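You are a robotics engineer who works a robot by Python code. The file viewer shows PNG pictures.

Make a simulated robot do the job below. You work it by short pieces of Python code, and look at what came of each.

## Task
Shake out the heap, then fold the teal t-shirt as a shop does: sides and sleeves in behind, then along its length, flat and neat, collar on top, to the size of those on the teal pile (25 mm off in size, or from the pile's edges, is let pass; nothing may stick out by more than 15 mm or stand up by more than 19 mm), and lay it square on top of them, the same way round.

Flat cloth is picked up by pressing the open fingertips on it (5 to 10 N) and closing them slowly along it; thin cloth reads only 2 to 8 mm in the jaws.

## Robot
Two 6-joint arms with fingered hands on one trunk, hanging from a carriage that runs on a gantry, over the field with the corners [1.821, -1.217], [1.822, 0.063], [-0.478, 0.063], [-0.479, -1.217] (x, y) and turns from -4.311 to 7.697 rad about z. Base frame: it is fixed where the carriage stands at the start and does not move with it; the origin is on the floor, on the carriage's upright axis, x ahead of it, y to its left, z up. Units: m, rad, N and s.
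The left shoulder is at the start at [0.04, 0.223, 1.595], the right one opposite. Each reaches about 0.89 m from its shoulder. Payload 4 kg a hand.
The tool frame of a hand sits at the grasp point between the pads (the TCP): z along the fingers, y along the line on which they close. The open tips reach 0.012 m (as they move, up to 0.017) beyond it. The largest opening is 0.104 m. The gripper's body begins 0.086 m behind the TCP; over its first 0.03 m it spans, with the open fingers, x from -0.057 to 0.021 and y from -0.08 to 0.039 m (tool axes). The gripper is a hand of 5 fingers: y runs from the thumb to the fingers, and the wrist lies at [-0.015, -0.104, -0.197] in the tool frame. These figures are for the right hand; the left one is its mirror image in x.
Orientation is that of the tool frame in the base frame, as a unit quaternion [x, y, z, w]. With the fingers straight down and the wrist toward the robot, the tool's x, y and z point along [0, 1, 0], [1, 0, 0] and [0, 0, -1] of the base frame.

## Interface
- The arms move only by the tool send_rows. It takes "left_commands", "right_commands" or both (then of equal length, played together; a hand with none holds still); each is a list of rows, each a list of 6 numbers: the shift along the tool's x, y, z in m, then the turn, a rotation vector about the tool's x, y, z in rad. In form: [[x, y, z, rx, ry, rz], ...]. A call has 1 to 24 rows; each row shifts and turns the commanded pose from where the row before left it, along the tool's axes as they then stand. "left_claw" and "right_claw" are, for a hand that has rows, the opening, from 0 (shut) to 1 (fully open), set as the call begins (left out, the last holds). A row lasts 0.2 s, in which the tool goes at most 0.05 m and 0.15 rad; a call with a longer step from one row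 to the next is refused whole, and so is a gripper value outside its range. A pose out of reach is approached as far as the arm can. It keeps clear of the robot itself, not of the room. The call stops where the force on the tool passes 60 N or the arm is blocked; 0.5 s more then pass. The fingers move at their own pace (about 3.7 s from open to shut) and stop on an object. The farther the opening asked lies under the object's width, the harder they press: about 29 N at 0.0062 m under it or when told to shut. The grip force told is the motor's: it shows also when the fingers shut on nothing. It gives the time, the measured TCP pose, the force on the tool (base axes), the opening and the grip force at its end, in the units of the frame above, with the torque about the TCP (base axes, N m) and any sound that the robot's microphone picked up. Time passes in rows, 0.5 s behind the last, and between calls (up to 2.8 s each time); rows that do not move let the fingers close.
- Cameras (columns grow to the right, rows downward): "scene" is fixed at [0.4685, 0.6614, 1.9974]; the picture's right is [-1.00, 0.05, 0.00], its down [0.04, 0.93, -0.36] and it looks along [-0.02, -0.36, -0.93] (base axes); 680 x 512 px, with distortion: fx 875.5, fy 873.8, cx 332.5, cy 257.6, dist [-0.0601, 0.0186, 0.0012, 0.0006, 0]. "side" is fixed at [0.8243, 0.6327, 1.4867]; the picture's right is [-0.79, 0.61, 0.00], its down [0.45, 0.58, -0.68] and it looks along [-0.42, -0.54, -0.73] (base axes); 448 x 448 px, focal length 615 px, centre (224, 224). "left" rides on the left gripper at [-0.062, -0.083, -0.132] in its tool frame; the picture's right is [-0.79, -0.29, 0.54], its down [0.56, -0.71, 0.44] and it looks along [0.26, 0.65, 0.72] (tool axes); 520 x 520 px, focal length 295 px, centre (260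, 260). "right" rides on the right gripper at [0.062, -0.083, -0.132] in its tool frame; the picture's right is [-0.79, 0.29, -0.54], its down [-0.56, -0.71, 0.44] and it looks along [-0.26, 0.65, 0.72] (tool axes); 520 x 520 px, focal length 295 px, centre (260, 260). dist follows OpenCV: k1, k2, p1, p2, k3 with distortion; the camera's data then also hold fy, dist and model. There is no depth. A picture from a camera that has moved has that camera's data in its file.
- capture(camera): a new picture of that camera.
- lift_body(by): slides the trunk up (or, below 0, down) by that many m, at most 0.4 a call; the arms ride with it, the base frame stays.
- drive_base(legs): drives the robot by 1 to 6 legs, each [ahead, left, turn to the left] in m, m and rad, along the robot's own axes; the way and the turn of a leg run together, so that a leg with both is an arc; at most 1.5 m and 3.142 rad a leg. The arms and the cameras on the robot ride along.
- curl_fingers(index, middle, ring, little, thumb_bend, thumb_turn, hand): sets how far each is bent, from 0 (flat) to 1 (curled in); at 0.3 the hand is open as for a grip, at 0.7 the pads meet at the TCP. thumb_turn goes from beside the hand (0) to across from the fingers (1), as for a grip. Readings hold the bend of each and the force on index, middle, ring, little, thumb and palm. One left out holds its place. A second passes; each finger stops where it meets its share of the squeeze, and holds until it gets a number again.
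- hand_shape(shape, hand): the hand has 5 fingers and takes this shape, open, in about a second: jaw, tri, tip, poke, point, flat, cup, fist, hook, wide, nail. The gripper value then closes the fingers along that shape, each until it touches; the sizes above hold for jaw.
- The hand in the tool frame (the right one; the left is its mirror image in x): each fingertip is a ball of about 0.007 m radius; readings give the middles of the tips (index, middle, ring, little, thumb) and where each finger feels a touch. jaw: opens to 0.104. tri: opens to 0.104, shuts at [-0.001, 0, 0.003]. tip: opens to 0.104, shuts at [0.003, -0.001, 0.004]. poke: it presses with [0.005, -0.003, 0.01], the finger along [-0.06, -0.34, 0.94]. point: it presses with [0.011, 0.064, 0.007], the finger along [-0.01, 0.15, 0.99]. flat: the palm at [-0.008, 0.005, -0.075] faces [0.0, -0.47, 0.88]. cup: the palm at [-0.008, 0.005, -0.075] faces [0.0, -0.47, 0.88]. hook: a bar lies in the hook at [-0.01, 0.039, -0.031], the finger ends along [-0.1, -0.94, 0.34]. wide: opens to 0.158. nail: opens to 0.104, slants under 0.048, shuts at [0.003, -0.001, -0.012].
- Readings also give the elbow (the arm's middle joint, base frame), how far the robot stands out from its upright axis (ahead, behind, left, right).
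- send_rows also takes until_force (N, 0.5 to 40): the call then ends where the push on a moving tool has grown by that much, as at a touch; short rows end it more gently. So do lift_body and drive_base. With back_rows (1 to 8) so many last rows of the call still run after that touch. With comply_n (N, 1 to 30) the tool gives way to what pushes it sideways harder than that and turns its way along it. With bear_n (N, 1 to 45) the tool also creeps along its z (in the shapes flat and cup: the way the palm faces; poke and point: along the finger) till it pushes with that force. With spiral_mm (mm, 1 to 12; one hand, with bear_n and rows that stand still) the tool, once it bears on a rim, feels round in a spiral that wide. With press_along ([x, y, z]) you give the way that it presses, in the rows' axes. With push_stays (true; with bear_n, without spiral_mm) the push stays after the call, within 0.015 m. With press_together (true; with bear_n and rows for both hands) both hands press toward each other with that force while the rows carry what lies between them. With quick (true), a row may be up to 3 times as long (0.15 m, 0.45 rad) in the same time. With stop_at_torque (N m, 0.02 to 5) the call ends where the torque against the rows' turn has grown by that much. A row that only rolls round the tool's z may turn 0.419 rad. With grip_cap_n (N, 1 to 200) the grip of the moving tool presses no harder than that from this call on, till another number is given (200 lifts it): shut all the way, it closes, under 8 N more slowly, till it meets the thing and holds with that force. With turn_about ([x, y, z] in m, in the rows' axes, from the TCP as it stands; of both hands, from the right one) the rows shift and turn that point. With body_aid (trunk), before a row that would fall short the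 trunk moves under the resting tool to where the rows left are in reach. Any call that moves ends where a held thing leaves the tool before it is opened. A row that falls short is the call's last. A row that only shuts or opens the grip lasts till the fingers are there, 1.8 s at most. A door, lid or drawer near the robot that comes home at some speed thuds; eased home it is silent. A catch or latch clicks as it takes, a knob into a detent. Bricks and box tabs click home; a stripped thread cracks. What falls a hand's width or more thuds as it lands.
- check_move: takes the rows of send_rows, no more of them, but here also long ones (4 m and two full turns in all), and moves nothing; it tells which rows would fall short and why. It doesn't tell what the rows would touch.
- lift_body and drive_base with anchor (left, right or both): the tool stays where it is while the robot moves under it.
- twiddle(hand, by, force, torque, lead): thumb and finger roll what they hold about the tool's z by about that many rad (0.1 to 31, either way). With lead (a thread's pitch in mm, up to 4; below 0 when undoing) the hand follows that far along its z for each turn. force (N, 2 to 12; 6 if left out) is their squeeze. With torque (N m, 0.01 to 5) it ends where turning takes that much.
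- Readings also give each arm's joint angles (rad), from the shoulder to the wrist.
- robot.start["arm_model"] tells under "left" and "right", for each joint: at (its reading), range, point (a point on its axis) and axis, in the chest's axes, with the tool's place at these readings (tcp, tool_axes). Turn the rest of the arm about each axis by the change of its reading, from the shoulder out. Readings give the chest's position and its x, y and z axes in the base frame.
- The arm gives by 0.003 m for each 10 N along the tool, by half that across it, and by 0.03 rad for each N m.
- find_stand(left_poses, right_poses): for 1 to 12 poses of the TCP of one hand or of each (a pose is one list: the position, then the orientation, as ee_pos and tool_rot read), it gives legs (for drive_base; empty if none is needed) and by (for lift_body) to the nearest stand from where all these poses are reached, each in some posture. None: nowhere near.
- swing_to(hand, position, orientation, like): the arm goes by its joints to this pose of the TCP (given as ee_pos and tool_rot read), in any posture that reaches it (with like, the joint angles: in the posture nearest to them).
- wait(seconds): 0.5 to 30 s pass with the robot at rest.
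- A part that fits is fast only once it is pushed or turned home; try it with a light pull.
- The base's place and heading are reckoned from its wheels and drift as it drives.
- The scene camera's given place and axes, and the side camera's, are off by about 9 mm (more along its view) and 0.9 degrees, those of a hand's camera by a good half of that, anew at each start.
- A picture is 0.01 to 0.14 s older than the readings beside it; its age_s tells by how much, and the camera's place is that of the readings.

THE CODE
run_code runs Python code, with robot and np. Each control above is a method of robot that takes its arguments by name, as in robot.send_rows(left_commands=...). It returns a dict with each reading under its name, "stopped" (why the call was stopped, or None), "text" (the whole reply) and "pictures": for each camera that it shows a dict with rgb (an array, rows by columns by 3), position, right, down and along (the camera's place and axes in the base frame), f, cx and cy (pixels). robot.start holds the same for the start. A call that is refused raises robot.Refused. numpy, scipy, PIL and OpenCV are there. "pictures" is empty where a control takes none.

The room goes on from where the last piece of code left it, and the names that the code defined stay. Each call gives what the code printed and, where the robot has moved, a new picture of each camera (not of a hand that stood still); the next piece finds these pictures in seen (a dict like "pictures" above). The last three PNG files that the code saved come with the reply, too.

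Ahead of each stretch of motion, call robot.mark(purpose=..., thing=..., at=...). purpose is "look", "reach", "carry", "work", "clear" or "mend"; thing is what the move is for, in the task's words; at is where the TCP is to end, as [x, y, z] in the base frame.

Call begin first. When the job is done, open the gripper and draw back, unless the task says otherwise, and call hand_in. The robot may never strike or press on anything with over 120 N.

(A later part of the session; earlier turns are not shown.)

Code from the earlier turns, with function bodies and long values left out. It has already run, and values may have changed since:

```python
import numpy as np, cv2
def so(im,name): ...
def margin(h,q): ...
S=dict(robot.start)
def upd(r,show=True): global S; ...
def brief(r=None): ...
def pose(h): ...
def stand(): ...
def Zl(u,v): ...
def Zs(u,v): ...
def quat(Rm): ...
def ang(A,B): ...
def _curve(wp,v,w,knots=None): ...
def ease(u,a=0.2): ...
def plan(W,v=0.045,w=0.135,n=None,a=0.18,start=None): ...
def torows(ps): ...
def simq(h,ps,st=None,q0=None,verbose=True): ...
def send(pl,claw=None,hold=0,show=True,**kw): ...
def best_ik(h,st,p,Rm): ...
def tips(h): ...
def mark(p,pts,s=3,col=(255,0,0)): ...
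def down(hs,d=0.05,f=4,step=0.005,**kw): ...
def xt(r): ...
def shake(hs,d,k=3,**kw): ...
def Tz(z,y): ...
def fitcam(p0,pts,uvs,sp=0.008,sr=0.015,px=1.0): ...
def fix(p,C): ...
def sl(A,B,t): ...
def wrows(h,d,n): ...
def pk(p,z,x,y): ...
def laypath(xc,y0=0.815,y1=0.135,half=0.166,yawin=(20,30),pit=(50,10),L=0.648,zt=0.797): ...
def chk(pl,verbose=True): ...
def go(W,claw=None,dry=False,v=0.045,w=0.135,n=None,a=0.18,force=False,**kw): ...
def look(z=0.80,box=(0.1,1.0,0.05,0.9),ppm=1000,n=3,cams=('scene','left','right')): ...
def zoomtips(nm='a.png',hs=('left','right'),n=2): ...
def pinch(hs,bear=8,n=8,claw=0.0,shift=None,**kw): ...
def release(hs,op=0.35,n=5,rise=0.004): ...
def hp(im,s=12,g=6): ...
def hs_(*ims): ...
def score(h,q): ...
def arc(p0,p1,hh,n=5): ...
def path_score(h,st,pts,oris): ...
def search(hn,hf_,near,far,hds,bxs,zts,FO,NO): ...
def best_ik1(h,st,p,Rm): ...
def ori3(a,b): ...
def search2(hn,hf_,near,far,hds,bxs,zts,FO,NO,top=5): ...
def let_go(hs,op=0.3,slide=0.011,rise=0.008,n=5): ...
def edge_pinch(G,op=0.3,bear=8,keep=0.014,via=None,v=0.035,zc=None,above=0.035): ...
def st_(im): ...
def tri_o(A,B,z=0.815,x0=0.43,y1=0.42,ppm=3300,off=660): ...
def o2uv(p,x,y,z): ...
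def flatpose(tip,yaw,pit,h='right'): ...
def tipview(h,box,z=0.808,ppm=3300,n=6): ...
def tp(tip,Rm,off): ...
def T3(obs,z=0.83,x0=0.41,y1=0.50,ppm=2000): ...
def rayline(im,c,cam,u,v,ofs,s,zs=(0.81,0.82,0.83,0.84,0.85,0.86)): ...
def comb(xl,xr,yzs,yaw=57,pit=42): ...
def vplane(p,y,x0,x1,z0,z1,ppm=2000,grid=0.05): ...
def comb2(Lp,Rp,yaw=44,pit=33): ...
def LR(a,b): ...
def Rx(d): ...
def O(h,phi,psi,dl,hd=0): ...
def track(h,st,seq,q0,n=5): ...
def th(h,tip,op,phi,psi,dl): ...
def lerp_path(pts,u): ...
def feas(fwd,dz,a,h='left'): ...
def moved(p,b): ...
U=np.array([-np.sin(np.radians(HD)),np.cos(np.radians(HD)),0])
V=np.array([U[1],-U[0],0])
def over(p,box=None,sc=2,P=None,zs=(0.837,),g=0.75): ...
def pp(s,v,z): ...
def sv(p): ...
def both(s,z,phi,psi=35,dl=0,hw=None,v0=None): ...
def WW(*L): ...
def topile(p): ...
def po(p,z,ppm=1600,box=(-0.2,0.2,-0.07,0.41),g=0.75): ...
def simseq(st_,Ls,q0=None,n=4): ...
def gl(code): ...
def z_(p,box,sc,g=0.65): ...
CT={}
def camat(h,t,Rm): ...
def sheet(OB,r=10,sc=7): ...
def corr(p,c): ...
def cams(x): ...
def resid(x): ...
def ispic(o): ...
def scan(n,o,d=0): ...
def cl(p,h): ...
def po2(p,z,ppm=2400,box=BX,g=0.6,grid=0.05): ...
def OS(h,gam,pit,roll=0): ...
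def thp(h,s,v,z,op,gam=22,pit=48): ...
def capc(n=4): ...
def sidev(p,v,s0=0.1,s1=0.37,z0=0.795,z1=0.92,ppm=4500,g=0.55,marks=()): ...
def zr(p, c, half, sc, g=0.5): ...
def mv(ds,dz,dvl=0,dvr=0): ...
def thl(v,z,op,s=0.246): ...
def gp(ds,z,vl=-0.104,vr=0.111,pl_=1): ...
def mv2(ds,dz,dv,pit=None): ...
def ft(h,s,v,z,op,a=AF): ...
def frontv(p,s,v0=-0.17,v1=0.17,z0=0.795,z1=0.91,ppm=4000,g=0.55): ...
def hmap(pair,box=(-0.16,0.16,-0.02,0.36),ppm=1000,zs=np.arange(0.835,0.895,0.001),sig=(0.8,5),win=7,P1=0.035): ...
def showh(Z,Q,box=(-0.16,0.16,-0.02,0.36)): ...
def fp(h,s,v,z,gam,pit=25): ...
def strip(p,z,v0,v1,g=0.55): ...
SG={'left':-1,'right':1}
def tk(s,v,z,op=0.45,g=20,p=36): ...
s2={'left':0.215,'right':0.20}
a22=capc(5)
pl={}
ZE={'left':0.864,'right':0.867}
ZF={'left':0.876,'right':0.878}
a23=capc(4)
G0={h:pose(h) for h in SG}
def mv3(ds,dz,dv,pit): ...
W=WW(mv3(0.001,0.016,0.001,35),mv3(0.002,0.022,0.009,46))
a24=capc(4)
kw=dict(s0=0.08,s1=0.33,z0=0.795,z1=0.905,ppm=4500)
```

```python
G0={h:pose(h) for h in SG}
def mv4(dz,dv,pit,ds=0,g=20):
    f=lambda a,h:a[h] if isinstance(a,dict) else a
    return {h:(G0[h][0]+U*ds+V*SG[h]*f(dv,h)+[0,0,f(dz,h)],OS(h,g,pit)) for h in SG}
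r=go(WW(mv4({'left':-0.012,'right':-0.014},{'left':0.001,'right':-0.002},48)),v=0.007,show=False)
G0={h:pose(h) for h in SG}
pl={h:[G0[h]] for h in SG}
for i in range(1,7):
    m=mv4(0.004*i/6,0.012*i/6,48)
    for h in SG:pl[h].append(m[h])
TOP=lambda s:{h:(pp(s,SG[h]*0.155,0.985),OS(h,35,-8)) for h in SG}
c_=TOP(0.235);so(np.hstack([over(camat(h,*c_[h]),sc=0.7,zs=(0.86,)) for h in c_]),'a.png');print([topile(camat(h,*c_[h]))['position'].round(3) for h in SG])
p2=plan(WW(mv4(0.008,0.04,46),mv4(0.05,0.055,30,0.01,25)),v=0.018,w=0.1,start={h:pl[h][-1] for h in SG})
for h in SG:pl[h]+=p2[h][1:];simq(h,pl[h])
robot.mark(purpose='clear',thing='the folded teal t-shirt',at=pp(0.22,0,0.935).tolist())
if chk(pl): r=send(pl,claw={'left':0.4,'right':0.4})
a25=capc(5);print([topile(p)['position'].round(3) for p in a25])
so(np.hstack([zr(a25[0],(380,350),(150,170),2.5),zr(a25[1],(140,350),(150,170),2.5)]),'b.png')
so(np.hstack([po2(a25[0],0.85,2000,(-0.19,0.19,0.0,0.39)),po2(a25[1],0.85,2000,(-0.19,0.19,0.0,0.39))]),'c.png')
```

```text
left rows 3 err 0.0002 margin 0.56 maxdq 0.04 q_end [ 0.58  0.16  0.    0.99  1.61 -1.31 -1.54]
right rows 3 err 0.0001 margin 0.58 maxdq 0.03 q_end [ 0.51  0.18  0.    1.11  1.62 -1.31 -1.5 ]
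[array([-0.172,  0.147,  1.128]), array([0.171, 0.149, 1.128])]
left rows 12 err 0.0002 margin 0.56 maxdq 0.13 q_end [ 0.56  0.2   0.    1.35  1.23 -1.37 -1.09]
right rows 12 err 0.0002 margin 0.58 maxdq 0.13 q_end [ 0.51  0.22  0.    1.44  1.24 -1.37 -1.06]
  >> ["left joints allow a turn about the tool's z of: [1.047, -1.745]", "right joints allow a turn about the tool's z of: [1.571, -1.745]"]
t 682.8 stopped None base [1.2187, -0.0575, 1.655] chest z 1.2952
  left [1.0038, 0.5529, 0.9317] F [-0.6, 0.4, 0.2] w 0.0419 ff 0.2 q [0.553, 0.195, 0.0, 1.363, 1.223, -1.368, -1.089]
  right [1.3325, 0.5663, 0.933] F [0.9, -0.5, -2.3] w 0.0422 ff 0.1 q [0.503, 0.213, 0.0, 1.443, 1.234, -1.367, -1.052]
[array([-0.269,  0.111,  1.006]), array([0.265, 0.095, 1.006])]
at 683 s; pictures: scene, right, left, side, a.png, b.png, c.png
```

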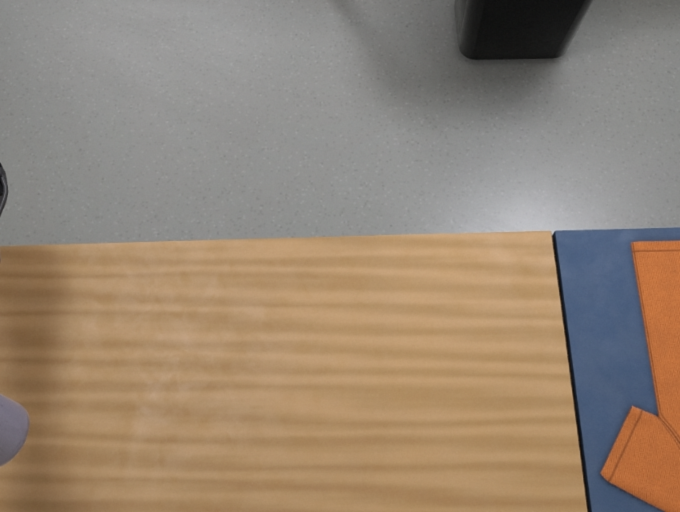

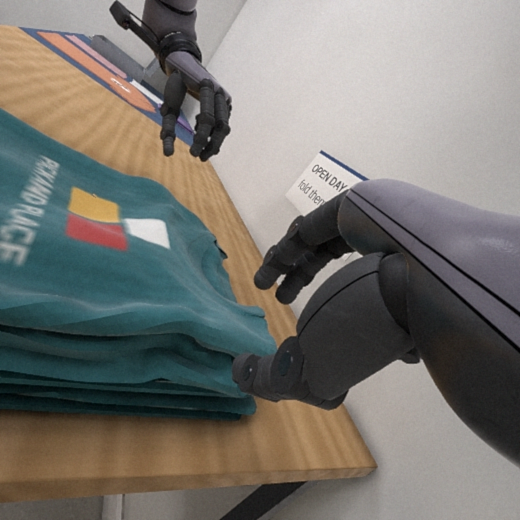

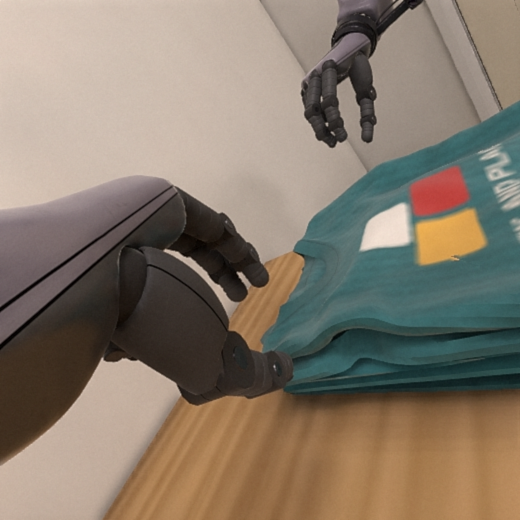

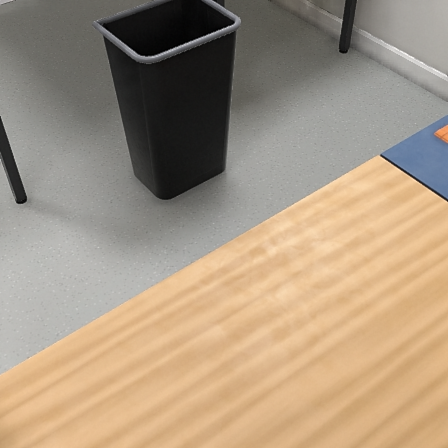

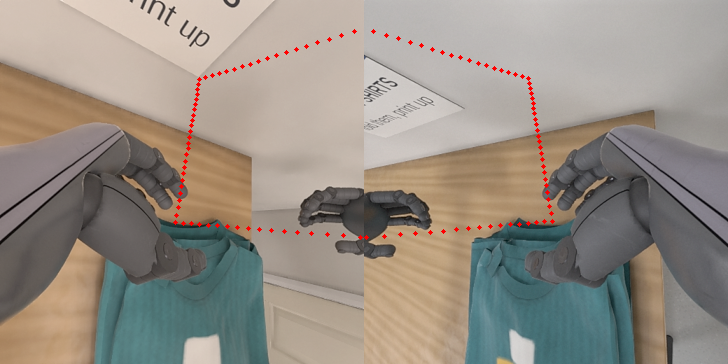

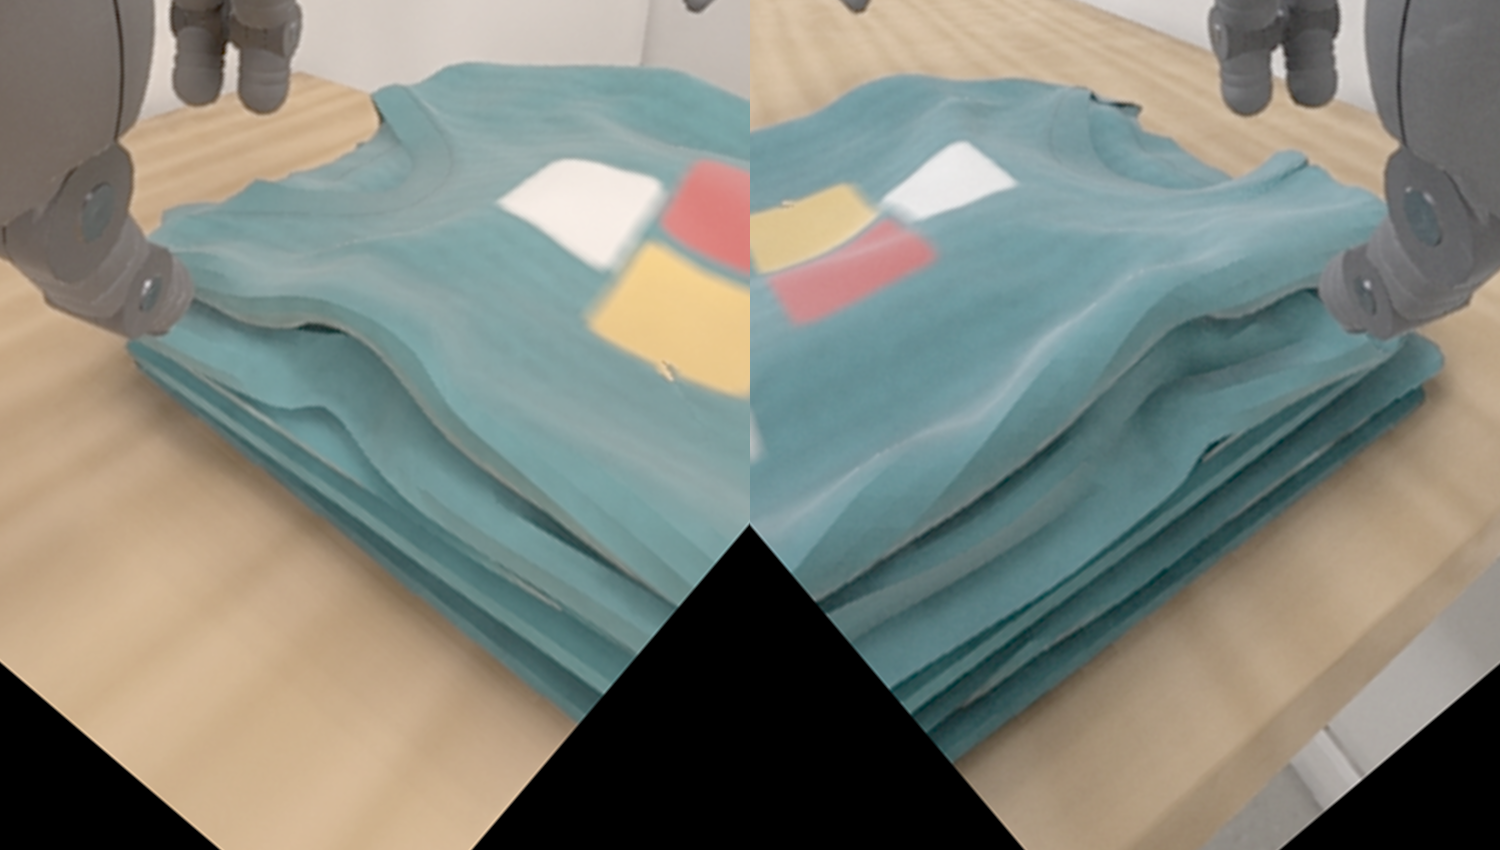

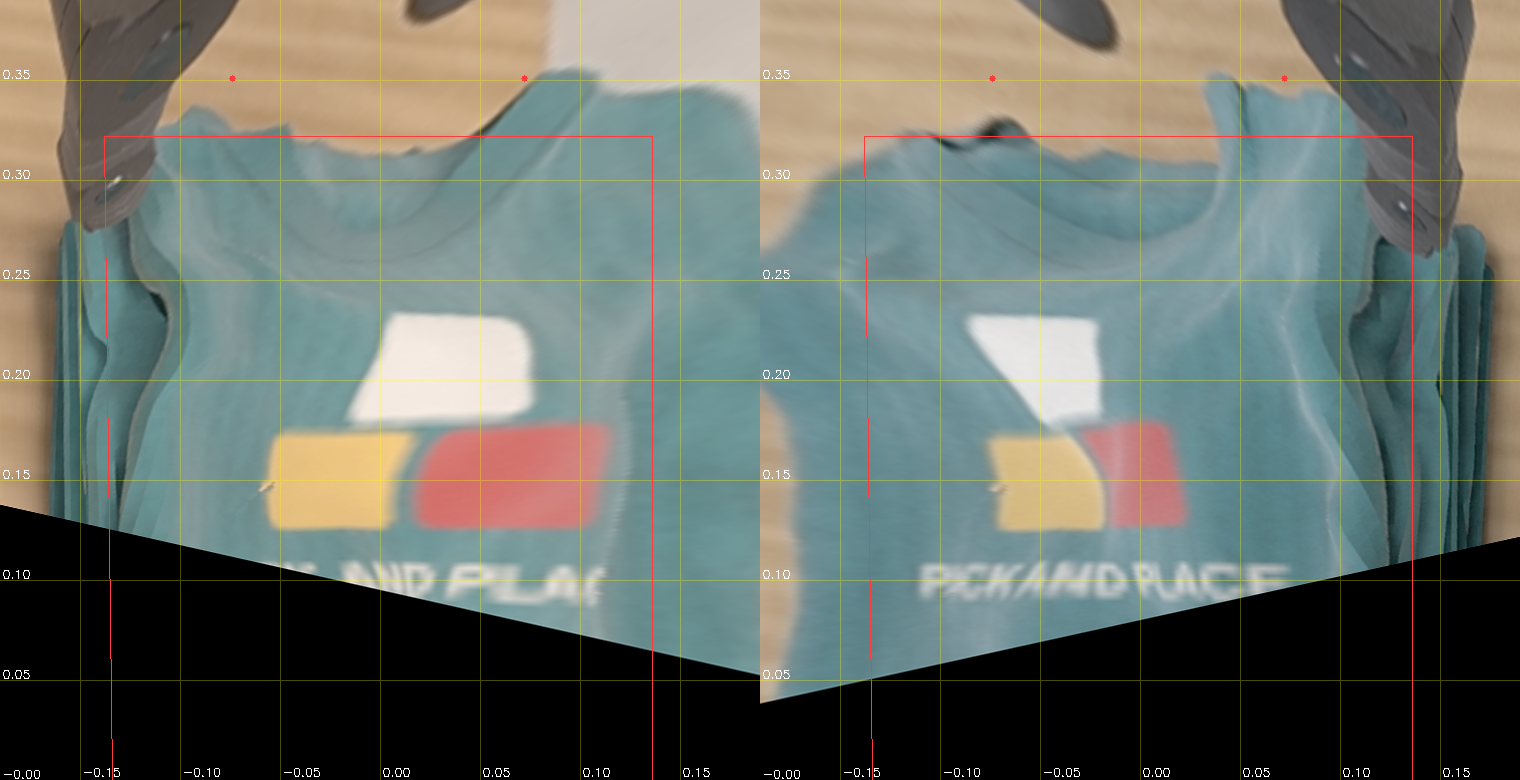

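```python
def fb(s,v,z,g=25,pit=30):
    f=lambda a,h:a[h] if isinstance(a,dict) else a
    return {h:fp(h,f(s,h),SG[h]*f(v,h),f(z,h),f(g,h),pit) for h in SG}
sA={'left':0.245,'right':0.232}
W=WW(fb(sA,0.045,0.925),fb(sA,0.042,0.893))
pl=go(W,dry=True,v=0.025,w=0.1)
simseq(stand(),[W_ for W_ in (fb(sA,0.045,0.925),fb(sA,0.042,0.86),fb(0.14,0.03,0.9),fb(0.14,0.03,0.86),fb(0.055,0.04,0.86),fb(0.31,0.06,0.86,38))])
robot.mark(purpose='work',thing='the folded teal t-shirt: pat it flat',at=pp(0.2,0,0.81).tolist())
for h in SG: upd(robot.hand_shape(shape='flat',hand=h),False)
r=go(W,v=0.025,w=0.1,show=False)
for h in SG:print(h,np.array([sv(t) for t in tips(h)]).round(3).tolist())
r=down(['left','right'],0.04,f=8,step=0.004)
for h in SG:print(h,np.array([sv(t) for t in tips(h)]).round(3).tolist(),S[h+'_finger forces'],S[h+'_contact_force'])
```

```text
left rows 7 err 0.0000 margin 0.47 maxdq 0.08 q_end [ 0.43  0.07  0.    1.25  1.16 -1.24 -1.3 ]
right rows 7 err 0.0002 margin 0.48 maxdq 0.07 q_end [ 0.38  0.08  0.    1.32  1.17 -1.24 -1.28]
left [np.float64(0.22), np.float64(0.22), np.float64(0.2), np.float64(0.2), np.float64(0.25), np.float64(0.18)] [ 0.51  0.03  0.    1.01  1.14 -0.96 -1.34]
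right [np.float64(0.24), np.float64(0.23), np.float64(0.22), np.float64(0.22), np.float64(0.27), np.float64(0.19)] [ 0.51  0.04  0.    1.02  1.15 -0.97 -1.33]
left rows 7 err 0.0000 margin 0.47 maxdq 0.08 q_end [ 0.43  0.07  0.    1.25  1.16 -1.24 -1.3 ]
right rows 7 err 0.0002 margin 0.48 maxdq 0.07 q_end [ 0.38  0.08  0.    1.32  1.17 -1.24 -1.28]
left [[0.209, -0.038, 0.892], [0.235, -0.038, 0.894], [0.254, -0.059, 0.893], [0.266, -0.091, 0.894], [0.165, -0.068, 0.893]]
right [[0.194, 0.04, 0.893], [0.222, 0.04, 0.892], [0.241, 0.059, 0.892], [0.252, 0.091, 0.892], [0.151, 0.071, 0.892]]
t 690.0 stopped stopped in row 10 (left hand): the force on the tool changed by as much as was asked; the commanded pose now lies on the row's line, as far along as the tool got base [1.2186, -0.0575, 1.655] chest z 1.2951
  left [1.0644, 0.5231, 0.7904] F [-0.3, 0.0, 3.9] w 0.096 ff 0.1 q [0.456, 0.066, 0.0, 1.1, 1.201, -1.19, -1.417]
  right [1.2823, 0.5267, 0.7903] F [1.2, 0.1, 0.6] w 0.0 ff 0.0 q [0.403, 0.084, 0.0, 1.178, 1.215, -1.204, -1.396]
  >> ["stopped in row 10 (left hand): the force on the tool changed by as much as was asked; the commanded pose now lies on the row's line, as far along as the tool got"]
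left [[0.21, -0.038, 0.859], [0.238, -0.038, 0.86], [0.256, -0.058, 0.86], [0.267, -0.09, 0.86], [0.168, -0.067, 0.86]] [0.0, 0.0, 0.1, 0.0, 0.0, 0.0] [-0.3, 0.0, 3.9]
right [[0.196, 0.039, 0.859], [0.223, 0.04, 0.861], [0.241, 0.059, 0.859], [0.253, 0.091, 0.859], [0.154, 0.07, 0.859]] [0.0, 0.0, 0.0, 0.1, 0.1, 0.0] [1.2, 0.1, 0.6]
at 690 s; pictures: scene, right, left, side
```

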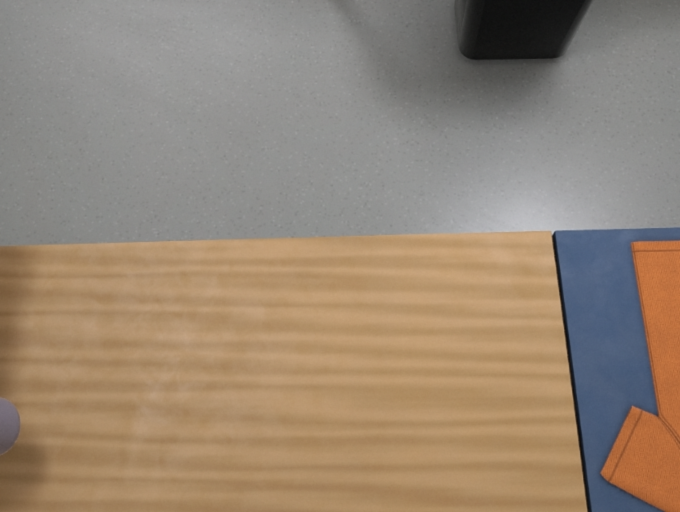

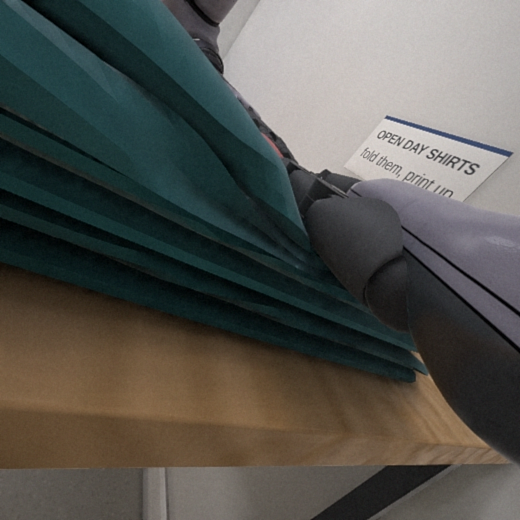

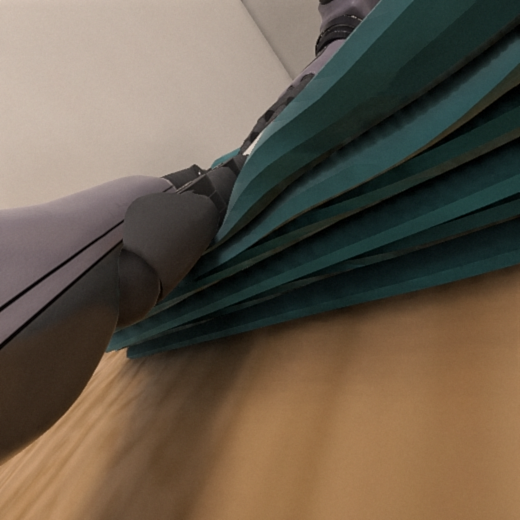

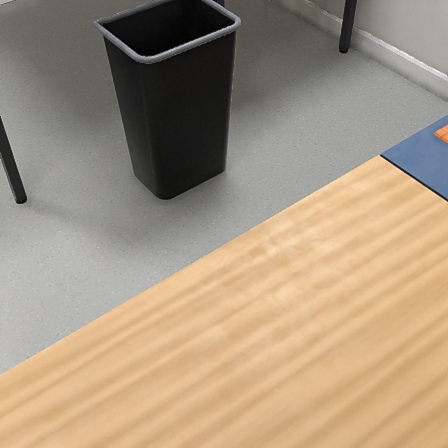

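```python
a26=capc(4)
G0={h:pose(h) for h in SG}
TOP2={h:(pp(0.225,SG[h]*0.165,0.975),OS(h,32,-6)) for h in SG}
W={h:[(G0[h][0]+[0,0,0.035],G0[h][1]),(pp(0.205,SG[h]*0.145,0.91),OS(h,28,12)),TOP2[h]] for h in SG}
robot.mark(purpose='look',thing='the side edges of the folded teal t-shirt',at=pp(0.225,0,0.975).tolist())
r=go(W,v=0.03,w=0.12)
a27=capc(6);print([topile(p)['position'].round(3) for p in a27])
so(np.hstack([po2(a27[0],0.85,2000),po2(a27[1],0.85,2000)]),'a.png')
so(np.hstack([strip(a27[0],0.846,-0.17,-0.08),strip(a27[0],0.86,-0.17,-0.08),strip(a27[1],0.86,-0.17,-0.08),strip(a27[0],0.864,0.08,0.17),strip(a27[1],0.864,0.08,0.17),strip(a27[1],0.846,0.08,0.17)]),'b.png')
so(np.hstack([zr(a26[0],(330,200),(190,170),2),zr(a26[1],(190,200),(190,170),2)]),'c.png')
```

```text
left rows 9 err 0.0001 margin 0.22 maxdq 0.15 q_end [ 0.76 -0.09  0.    1.36  0.38 -1.79 -0.82]
right rows 9 err 0.0001 margin 0.22 maxdq 0.15 q_end [ 0.76 -0.07  0.    1.37  0.4  -1.79 -0.81]
  >> ["left joints allow a turn about the tool's z of: [0.873, -0.873]", "right joints allow a turn about the tool's z of: [1.047, -0.873]"]
t 692.5 stopped None base [1.2187, -0.0576, 1.655] chest z 1.2952
  left [1.0051, 0.5477, 0.9731] F [-0.7, 0.0, -0.1] w 0.0 ff 0.0 q [0.756, -0.086, 0.0, 1.368, 0.389, -1.787, -0.813]
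  right [1.3334, 0.5761, 0.973] F [0.3, -0.6, -1.5] w 0.096 ff 0.0 q [0.759, -0.077, 0.0, 1.363, 0.391, -1.785, -0.819]
[array([-0.195,  0.133,  1.117]), array([0.193, 0.132, 1.117])]
at 692 s; pictures: scene, right, left, side, a.png, b.png, c.png
```

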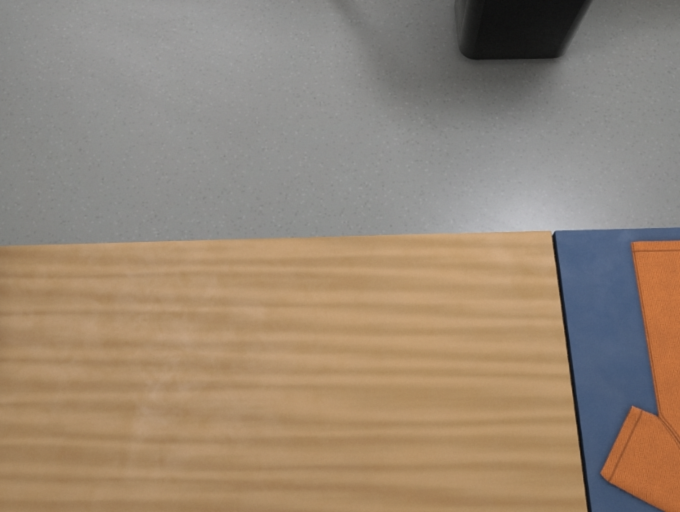

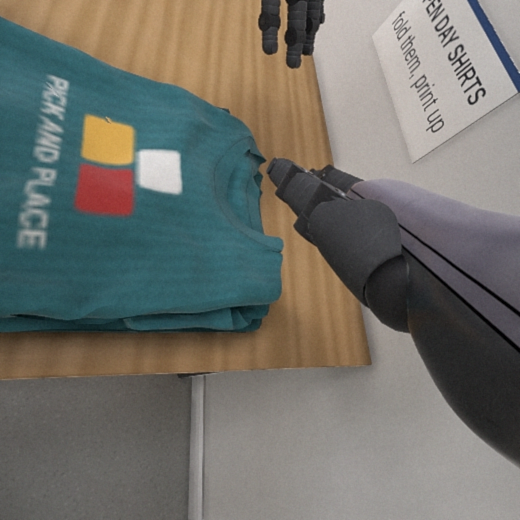

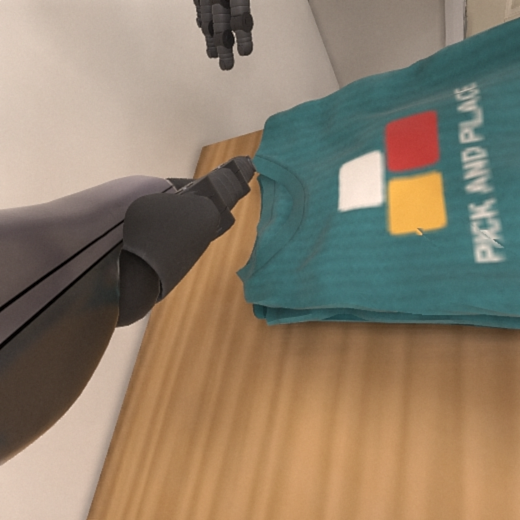

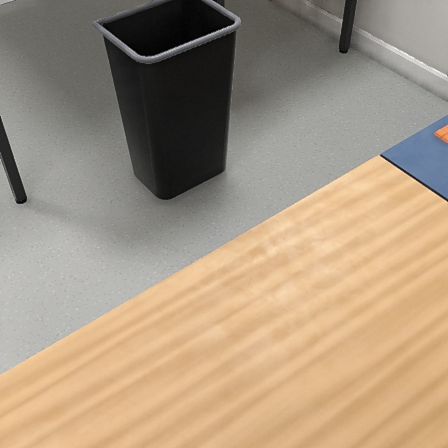

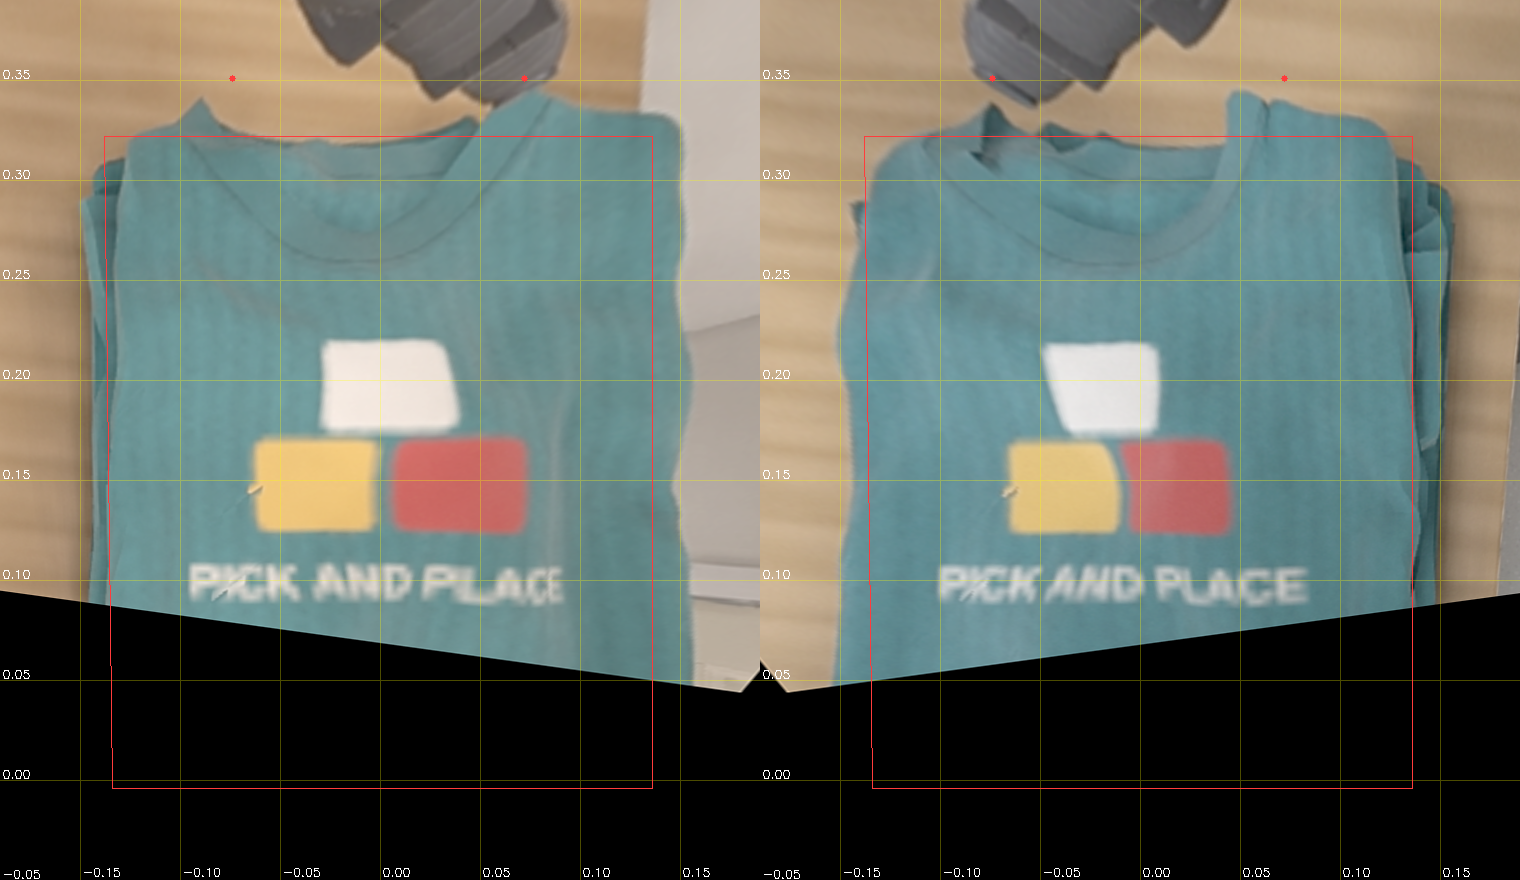

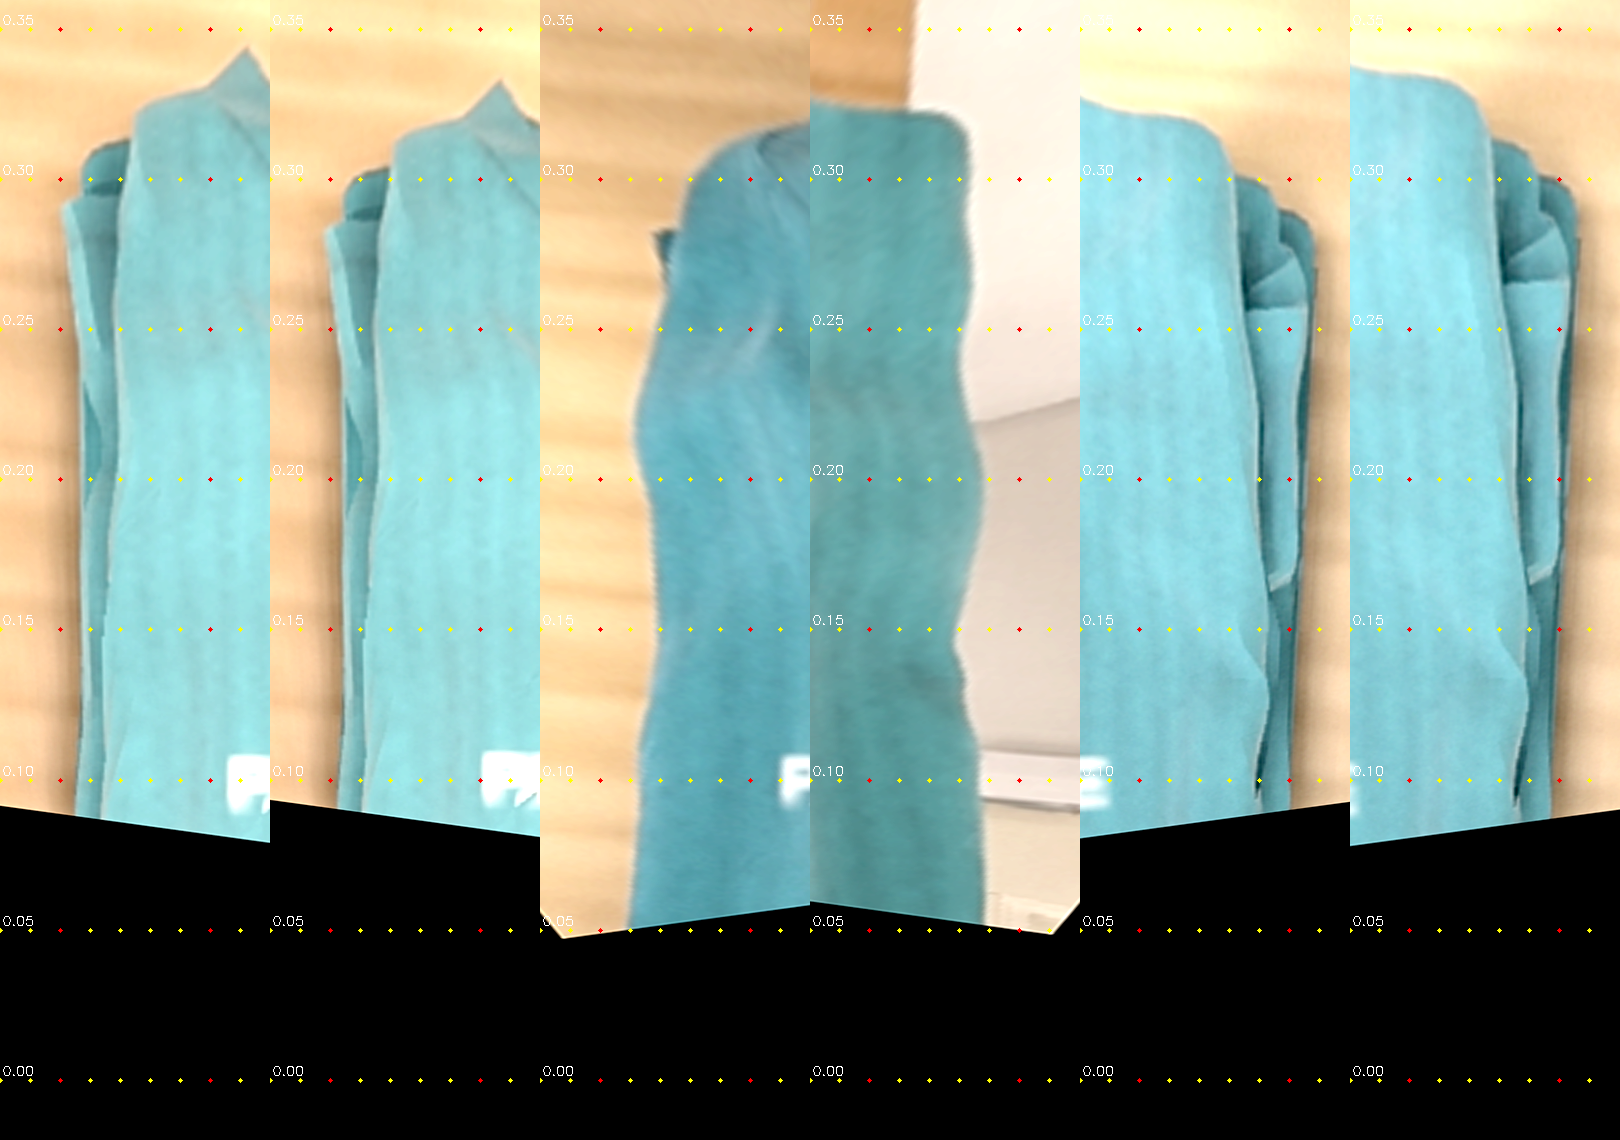

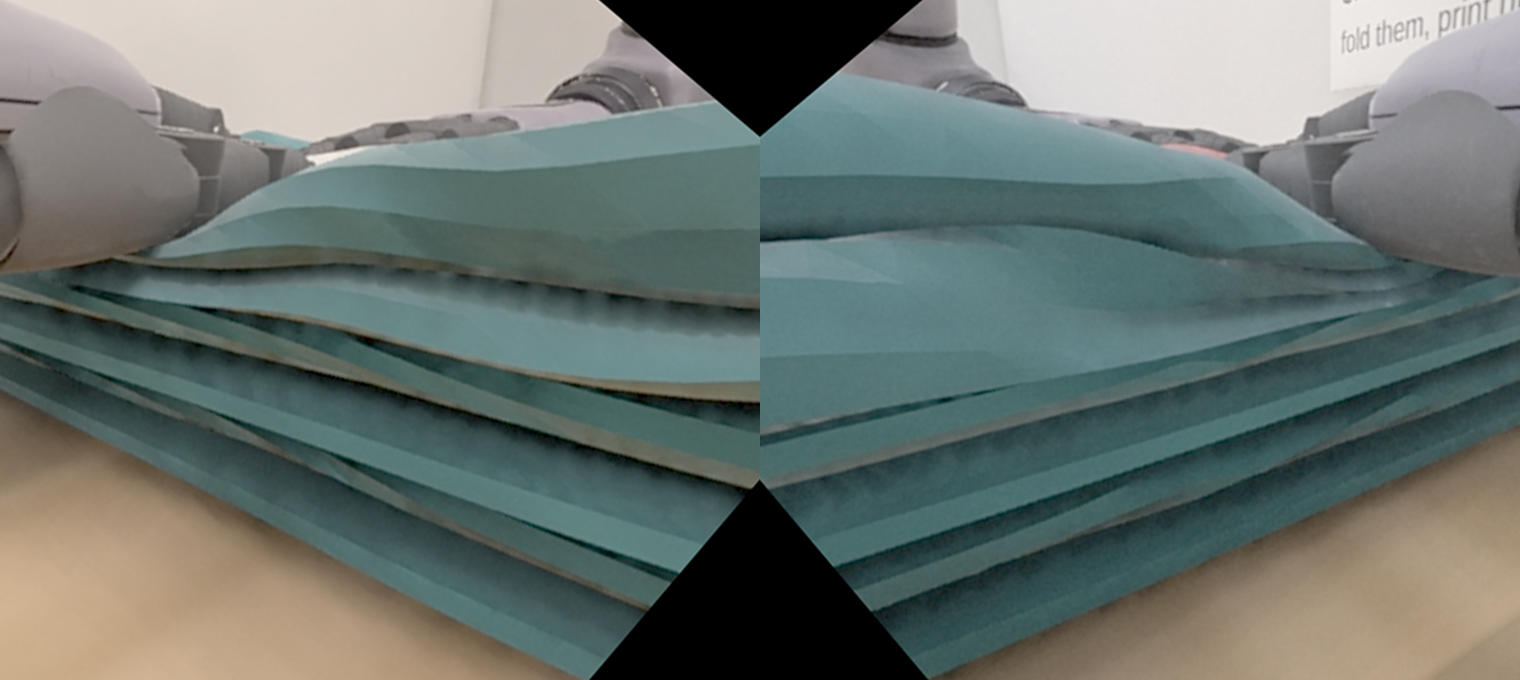

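```python
def fm(h,s,v,z,g=25,pit=18):
    # middle fingertip of the flat hand to (s,v,z)
    Rm=OS(h,g,pit);return pp(s,v,z)-Rm@np.array(S[h+'_fingertips'][1]),Rm
def fmb(s,v,z,g=25,pit=18):
    f=lambda a,h:a[h] if isinstance(a,dict) else a
    return {h:fm(h,f(s,h),SG[h]*f(v,h),f(z,h),f(g,h),f(pit,h)) for h in SG}
s3={'left':0.280,'right':0.245}
W=WW(fmb({'left':0.28,'right':0.26},0.165,0.93,28,8),fmb(s3,0.178,0.86),fmb(s3,0.165,0.845))
pl=go(W,dry=True,v=0.025,w=0.1)
for h in SG:
    p,Rm=pl[h][-1];print(h,[sv(p+Rm@np.array(t)).round(3).tolist() for t in S[h+'_fingertips']],'cam',sv(p+Rm@CT[h][0]).round(3))
robot.mark(purpose='work',thing='the folded teal t-shirt: tuck the lower half in at the far corners',at=pl['right'][-1][0].tolist())
r=go(W,v=0.025,w=0.1,show=False)
W=WW(fmb(s3,0.128,0.8448))
r=go(W,v=0.009)
for h in SG:print(h,np.array([sv(t) for t in tips(h)]).round(3).tolist(),S[h+'_finger forces'])
a28=capc(4);print([topile(p)['position'].round(3) for p in a28])
so(np.hstack([zr(a28[0],(320,170),(150,130),2.5),zr(a28[1],(200,170),(150,130),2.5)]),'a.png')
```

```text
left rows 12 err 0.0002 margin 0.22 maxdq 0.21 q_end [ 0.78  0.23  0.    0.63  1.14 -1.28 -1.56]
right rows 12 err 0.0001 margin 0.22 maxdq 0.11 q_end [ 0.56  0.27  0.    1.    1.17 -1.33 -1.4 ]
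left [[0.251, -0.167, 0.841], [0.28, -0.165, 0.845], [0.298, -0.185, 0.847], [0.31, -0.217, 0.852], [0.21, -0.195, 0.856]] cam [ 0.124 -0.33   0.894]
right [[0.217, 0.165, 0.847], [0.245, 0.165, 0.845], [0.264, 0.184, 0.845], [0.274, 0.218, 0.85], [0.176, 0.193, 0.856]] cam [0.09  0.329 0.895]
left rows 12 err 0.0002 margin 0.22 maxdq 0.21 q_end [ 0.78  0.23  0.    0.63  1.14 -1.28 -1.56]
right rows 12 err 0.0001 margin 0.22 maxdq 0.11 q_end [ 0.56  0.27  0.    1.    1.17 -1.33 -1.4 ]
left rows 5 err 0.0002 margin 0.57 maxdq 0.05 q_end [ 0.71  0.17  0.    0.77  1.09 -1.27 -1.46]
right rows 5 err 0.0001 margin 0.60 maxdq 0.02 q_end [ 0.52  0.2   0.    1.07  1.1  -1.31 -1.34]
  >> ["left joints allow a turn about the tool's z of: [0.0, -3.142]", "right joints allow a turn about the tool's z of: [3.491, -0.524]"]
t 697.1 stopped None base [1.2187, -0.0575, 1.655] chest z 1.2952
  left [0.9604, 0.5509, 0.7934] F [-0.8, 0.3, 0.6] w 0.0 ff 0.1 q [0.702, 0.175, 0.0, 0.771, 1.1, -1.269, -1.468]
  right [1.3811, 0.5522, 0.7933] F [0.9, -0.7, -1.4] w 0.096 ff 0.0 q [0.524, 0.202, 0.0, 1.07, 1.101, -1.311, -1.344]
left [[0.252, -0.128, 0.847], [0.279, -0.128, 0.845], [0.297, -0.148, 0.847], [0.309, -0.18, 0.852], [0.209, -0.158, 0.856]] [0.0, 0.3, 0.0, 0.0, 0.1, 0.0]
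right [[0.218, 0.129, 0.847], [0.246, 0.129, 0.845], [0.264, 0.148, 0.846], [0.275, 0.181, 0.85], [0.177, 0.157, 0.856]] [0.0, 0.4, 0.0, 0.1, 0.0, 0.0]
[array([-0.298,  0.121,  0.895]), array([0.297, 0.085, 0.894])]
at 698 s; pictures: scene, right, left, side, a.png
```

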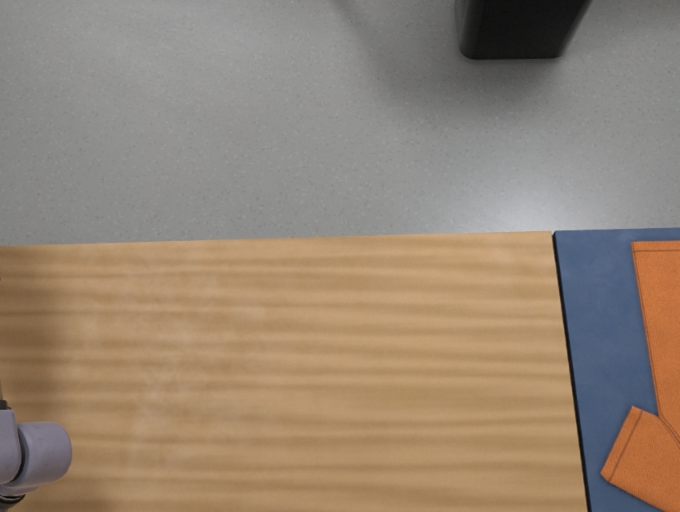

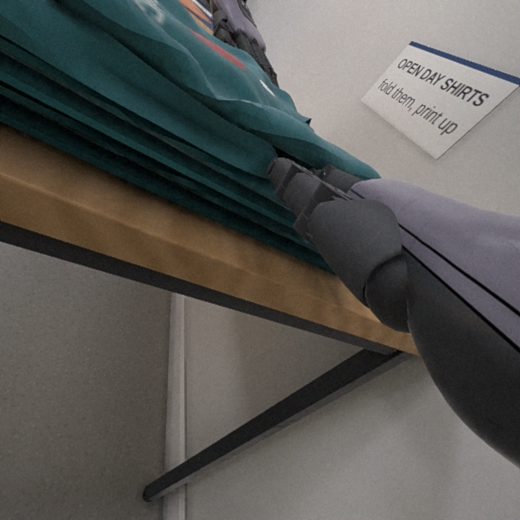

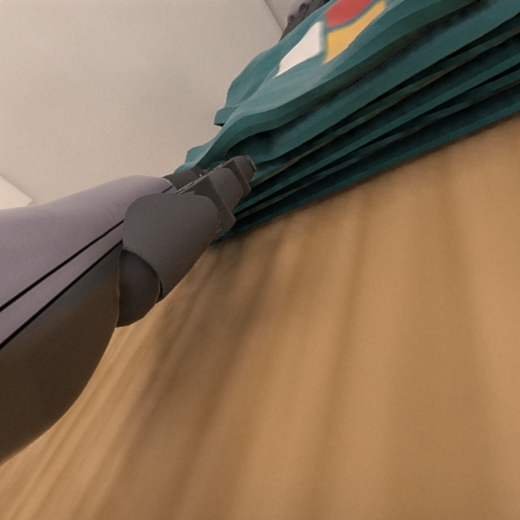

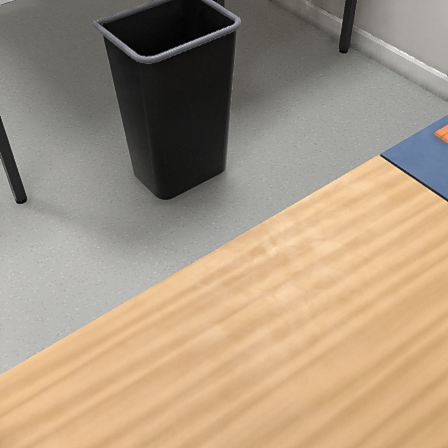

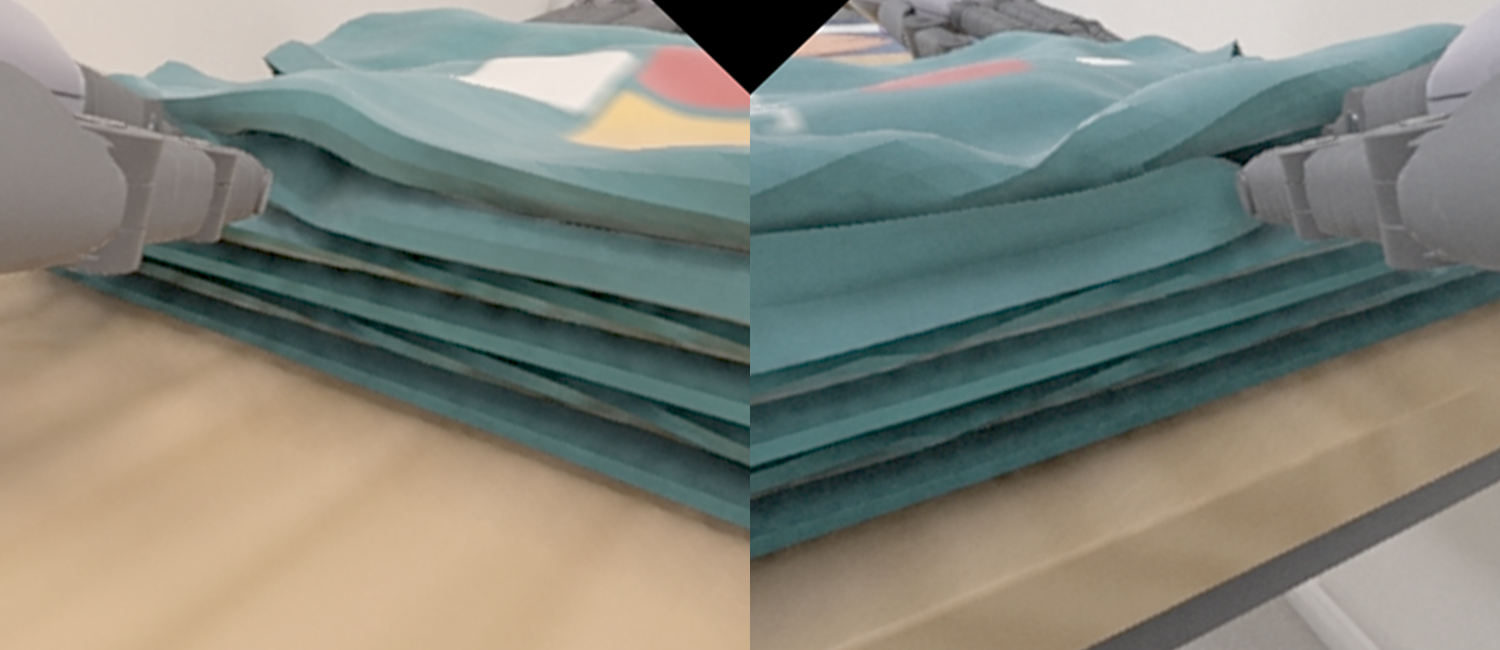

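```python
TOP2={h:(pp(0.225,SG[h]*0.165,0.975),OS(h,32,-6)) for h in SG}
robot.mark(purpose='clear',thing='teal t-shirt',at=[float(x) for x in TOP2['right'][0]])
W=WW(fmb(s3,0.168,0.8455), fmb(s3,0.175,0.89,28,8), TOP2)
r=go(W)
brief()
```

```text
left rows 8 err 0.0002 margin 0.22 maxdq 0.36 q_end [ 0.76 -0.09  0.    1.36  0.38 -1.78 -0.82]
right rows 8 err 0.0001 margin 0.22 maxdq 0.25 q_end [ 0.76 -0.07  0.    1.37  0.4  -1.79 -0.81]
  >> ["left joints allow a turn about the tool's z of: [0.873, -0.873]", "right joints allow a turn about the tool's z of: [0.873, -0.873]"]
t 699.8 stopped None base [1.2186, -0.0576, 1.655] chest z 1.2953
  left [1.0053, 0.5503, 0.9747] F [-0.7, 0.1, -0.1] w 0.0 ff 0.0 q [0.77, -0.091, 0.0, 1.351, 0.375, -1.787, -0.82]
  right [1.333, 0.5747, 0.9752] F [0.6, -0.1, -1.0] w 0.096 ff 0.0 q [0.756, -0.08, 0.0, 1.379, 0.386, -1.792, -0.819]
t 699.8 stopped None base [1.2186, -0.0576, 1.655] chest z 1.2953
  left [1.0053, 0.5503, 0.9747] F [-0.7, 0.1, -0.1] w 0.0 ff 0.0 q [0.77, -0.091, 0.0, 1.351, 0.375, -1.787, -0.82]
  right [1.333, 0.5747, 0.9752] F [0.6, -0.1, -1.0] w 0.096 ff 0.0 q [0.756, -0.08, 0.0, 1.379, 0.386, -1.792, -0.819]
at 700 s; pictures: scene, right, left, side
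```

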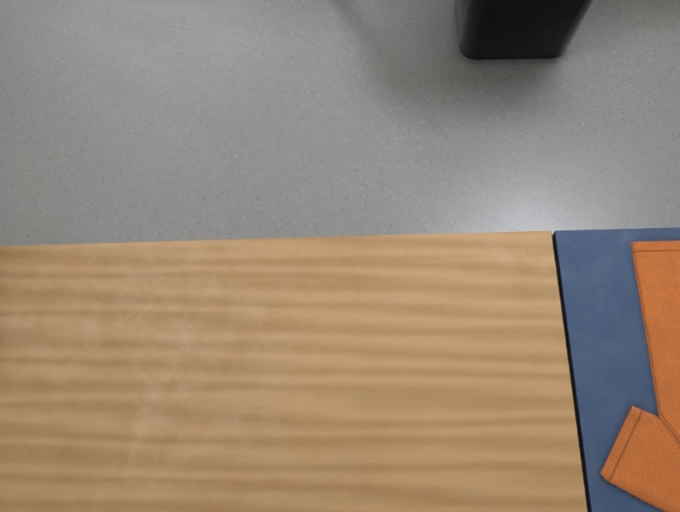

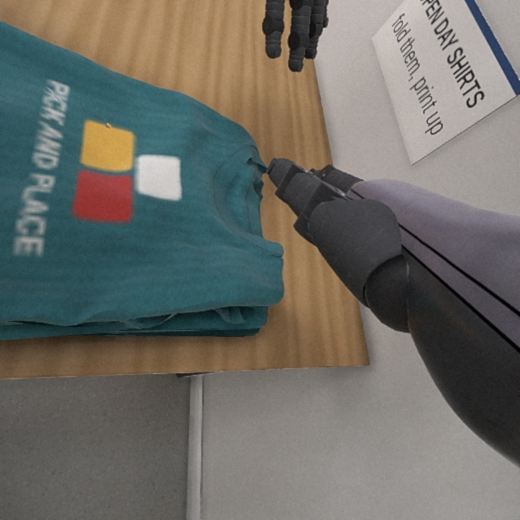

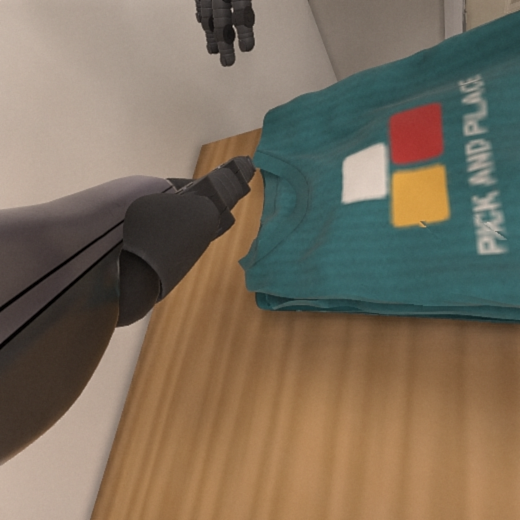

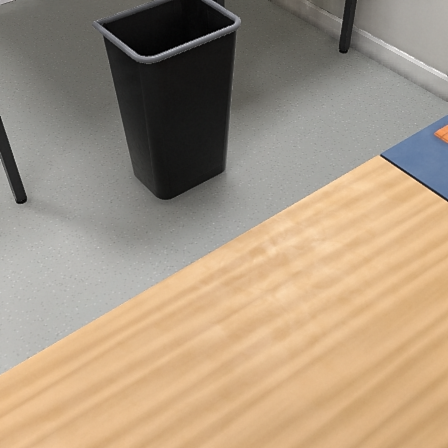

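```python
a28=capc(6)
pl,pr=a28
so(np.hstack([po2(pl,0.86,2000),po2(pr,0.86,2000)]),'o.png')
so(np.hstack([strip(pl,0.845,-0.18,-0.10),strip(pl,0.86,-0.18,-0.10),strip(pr,0.86,0.10,0.18),strip(pr,0.845,0.10,0.18)]),'s.png')
print(sv(pl['position']),sv(pr['position']))
```

```text
[ 0.1356 -0.1928  1.1194] [0.1294 0.192  1.1186]
at 700 s; pictures: o.png, s.png
```

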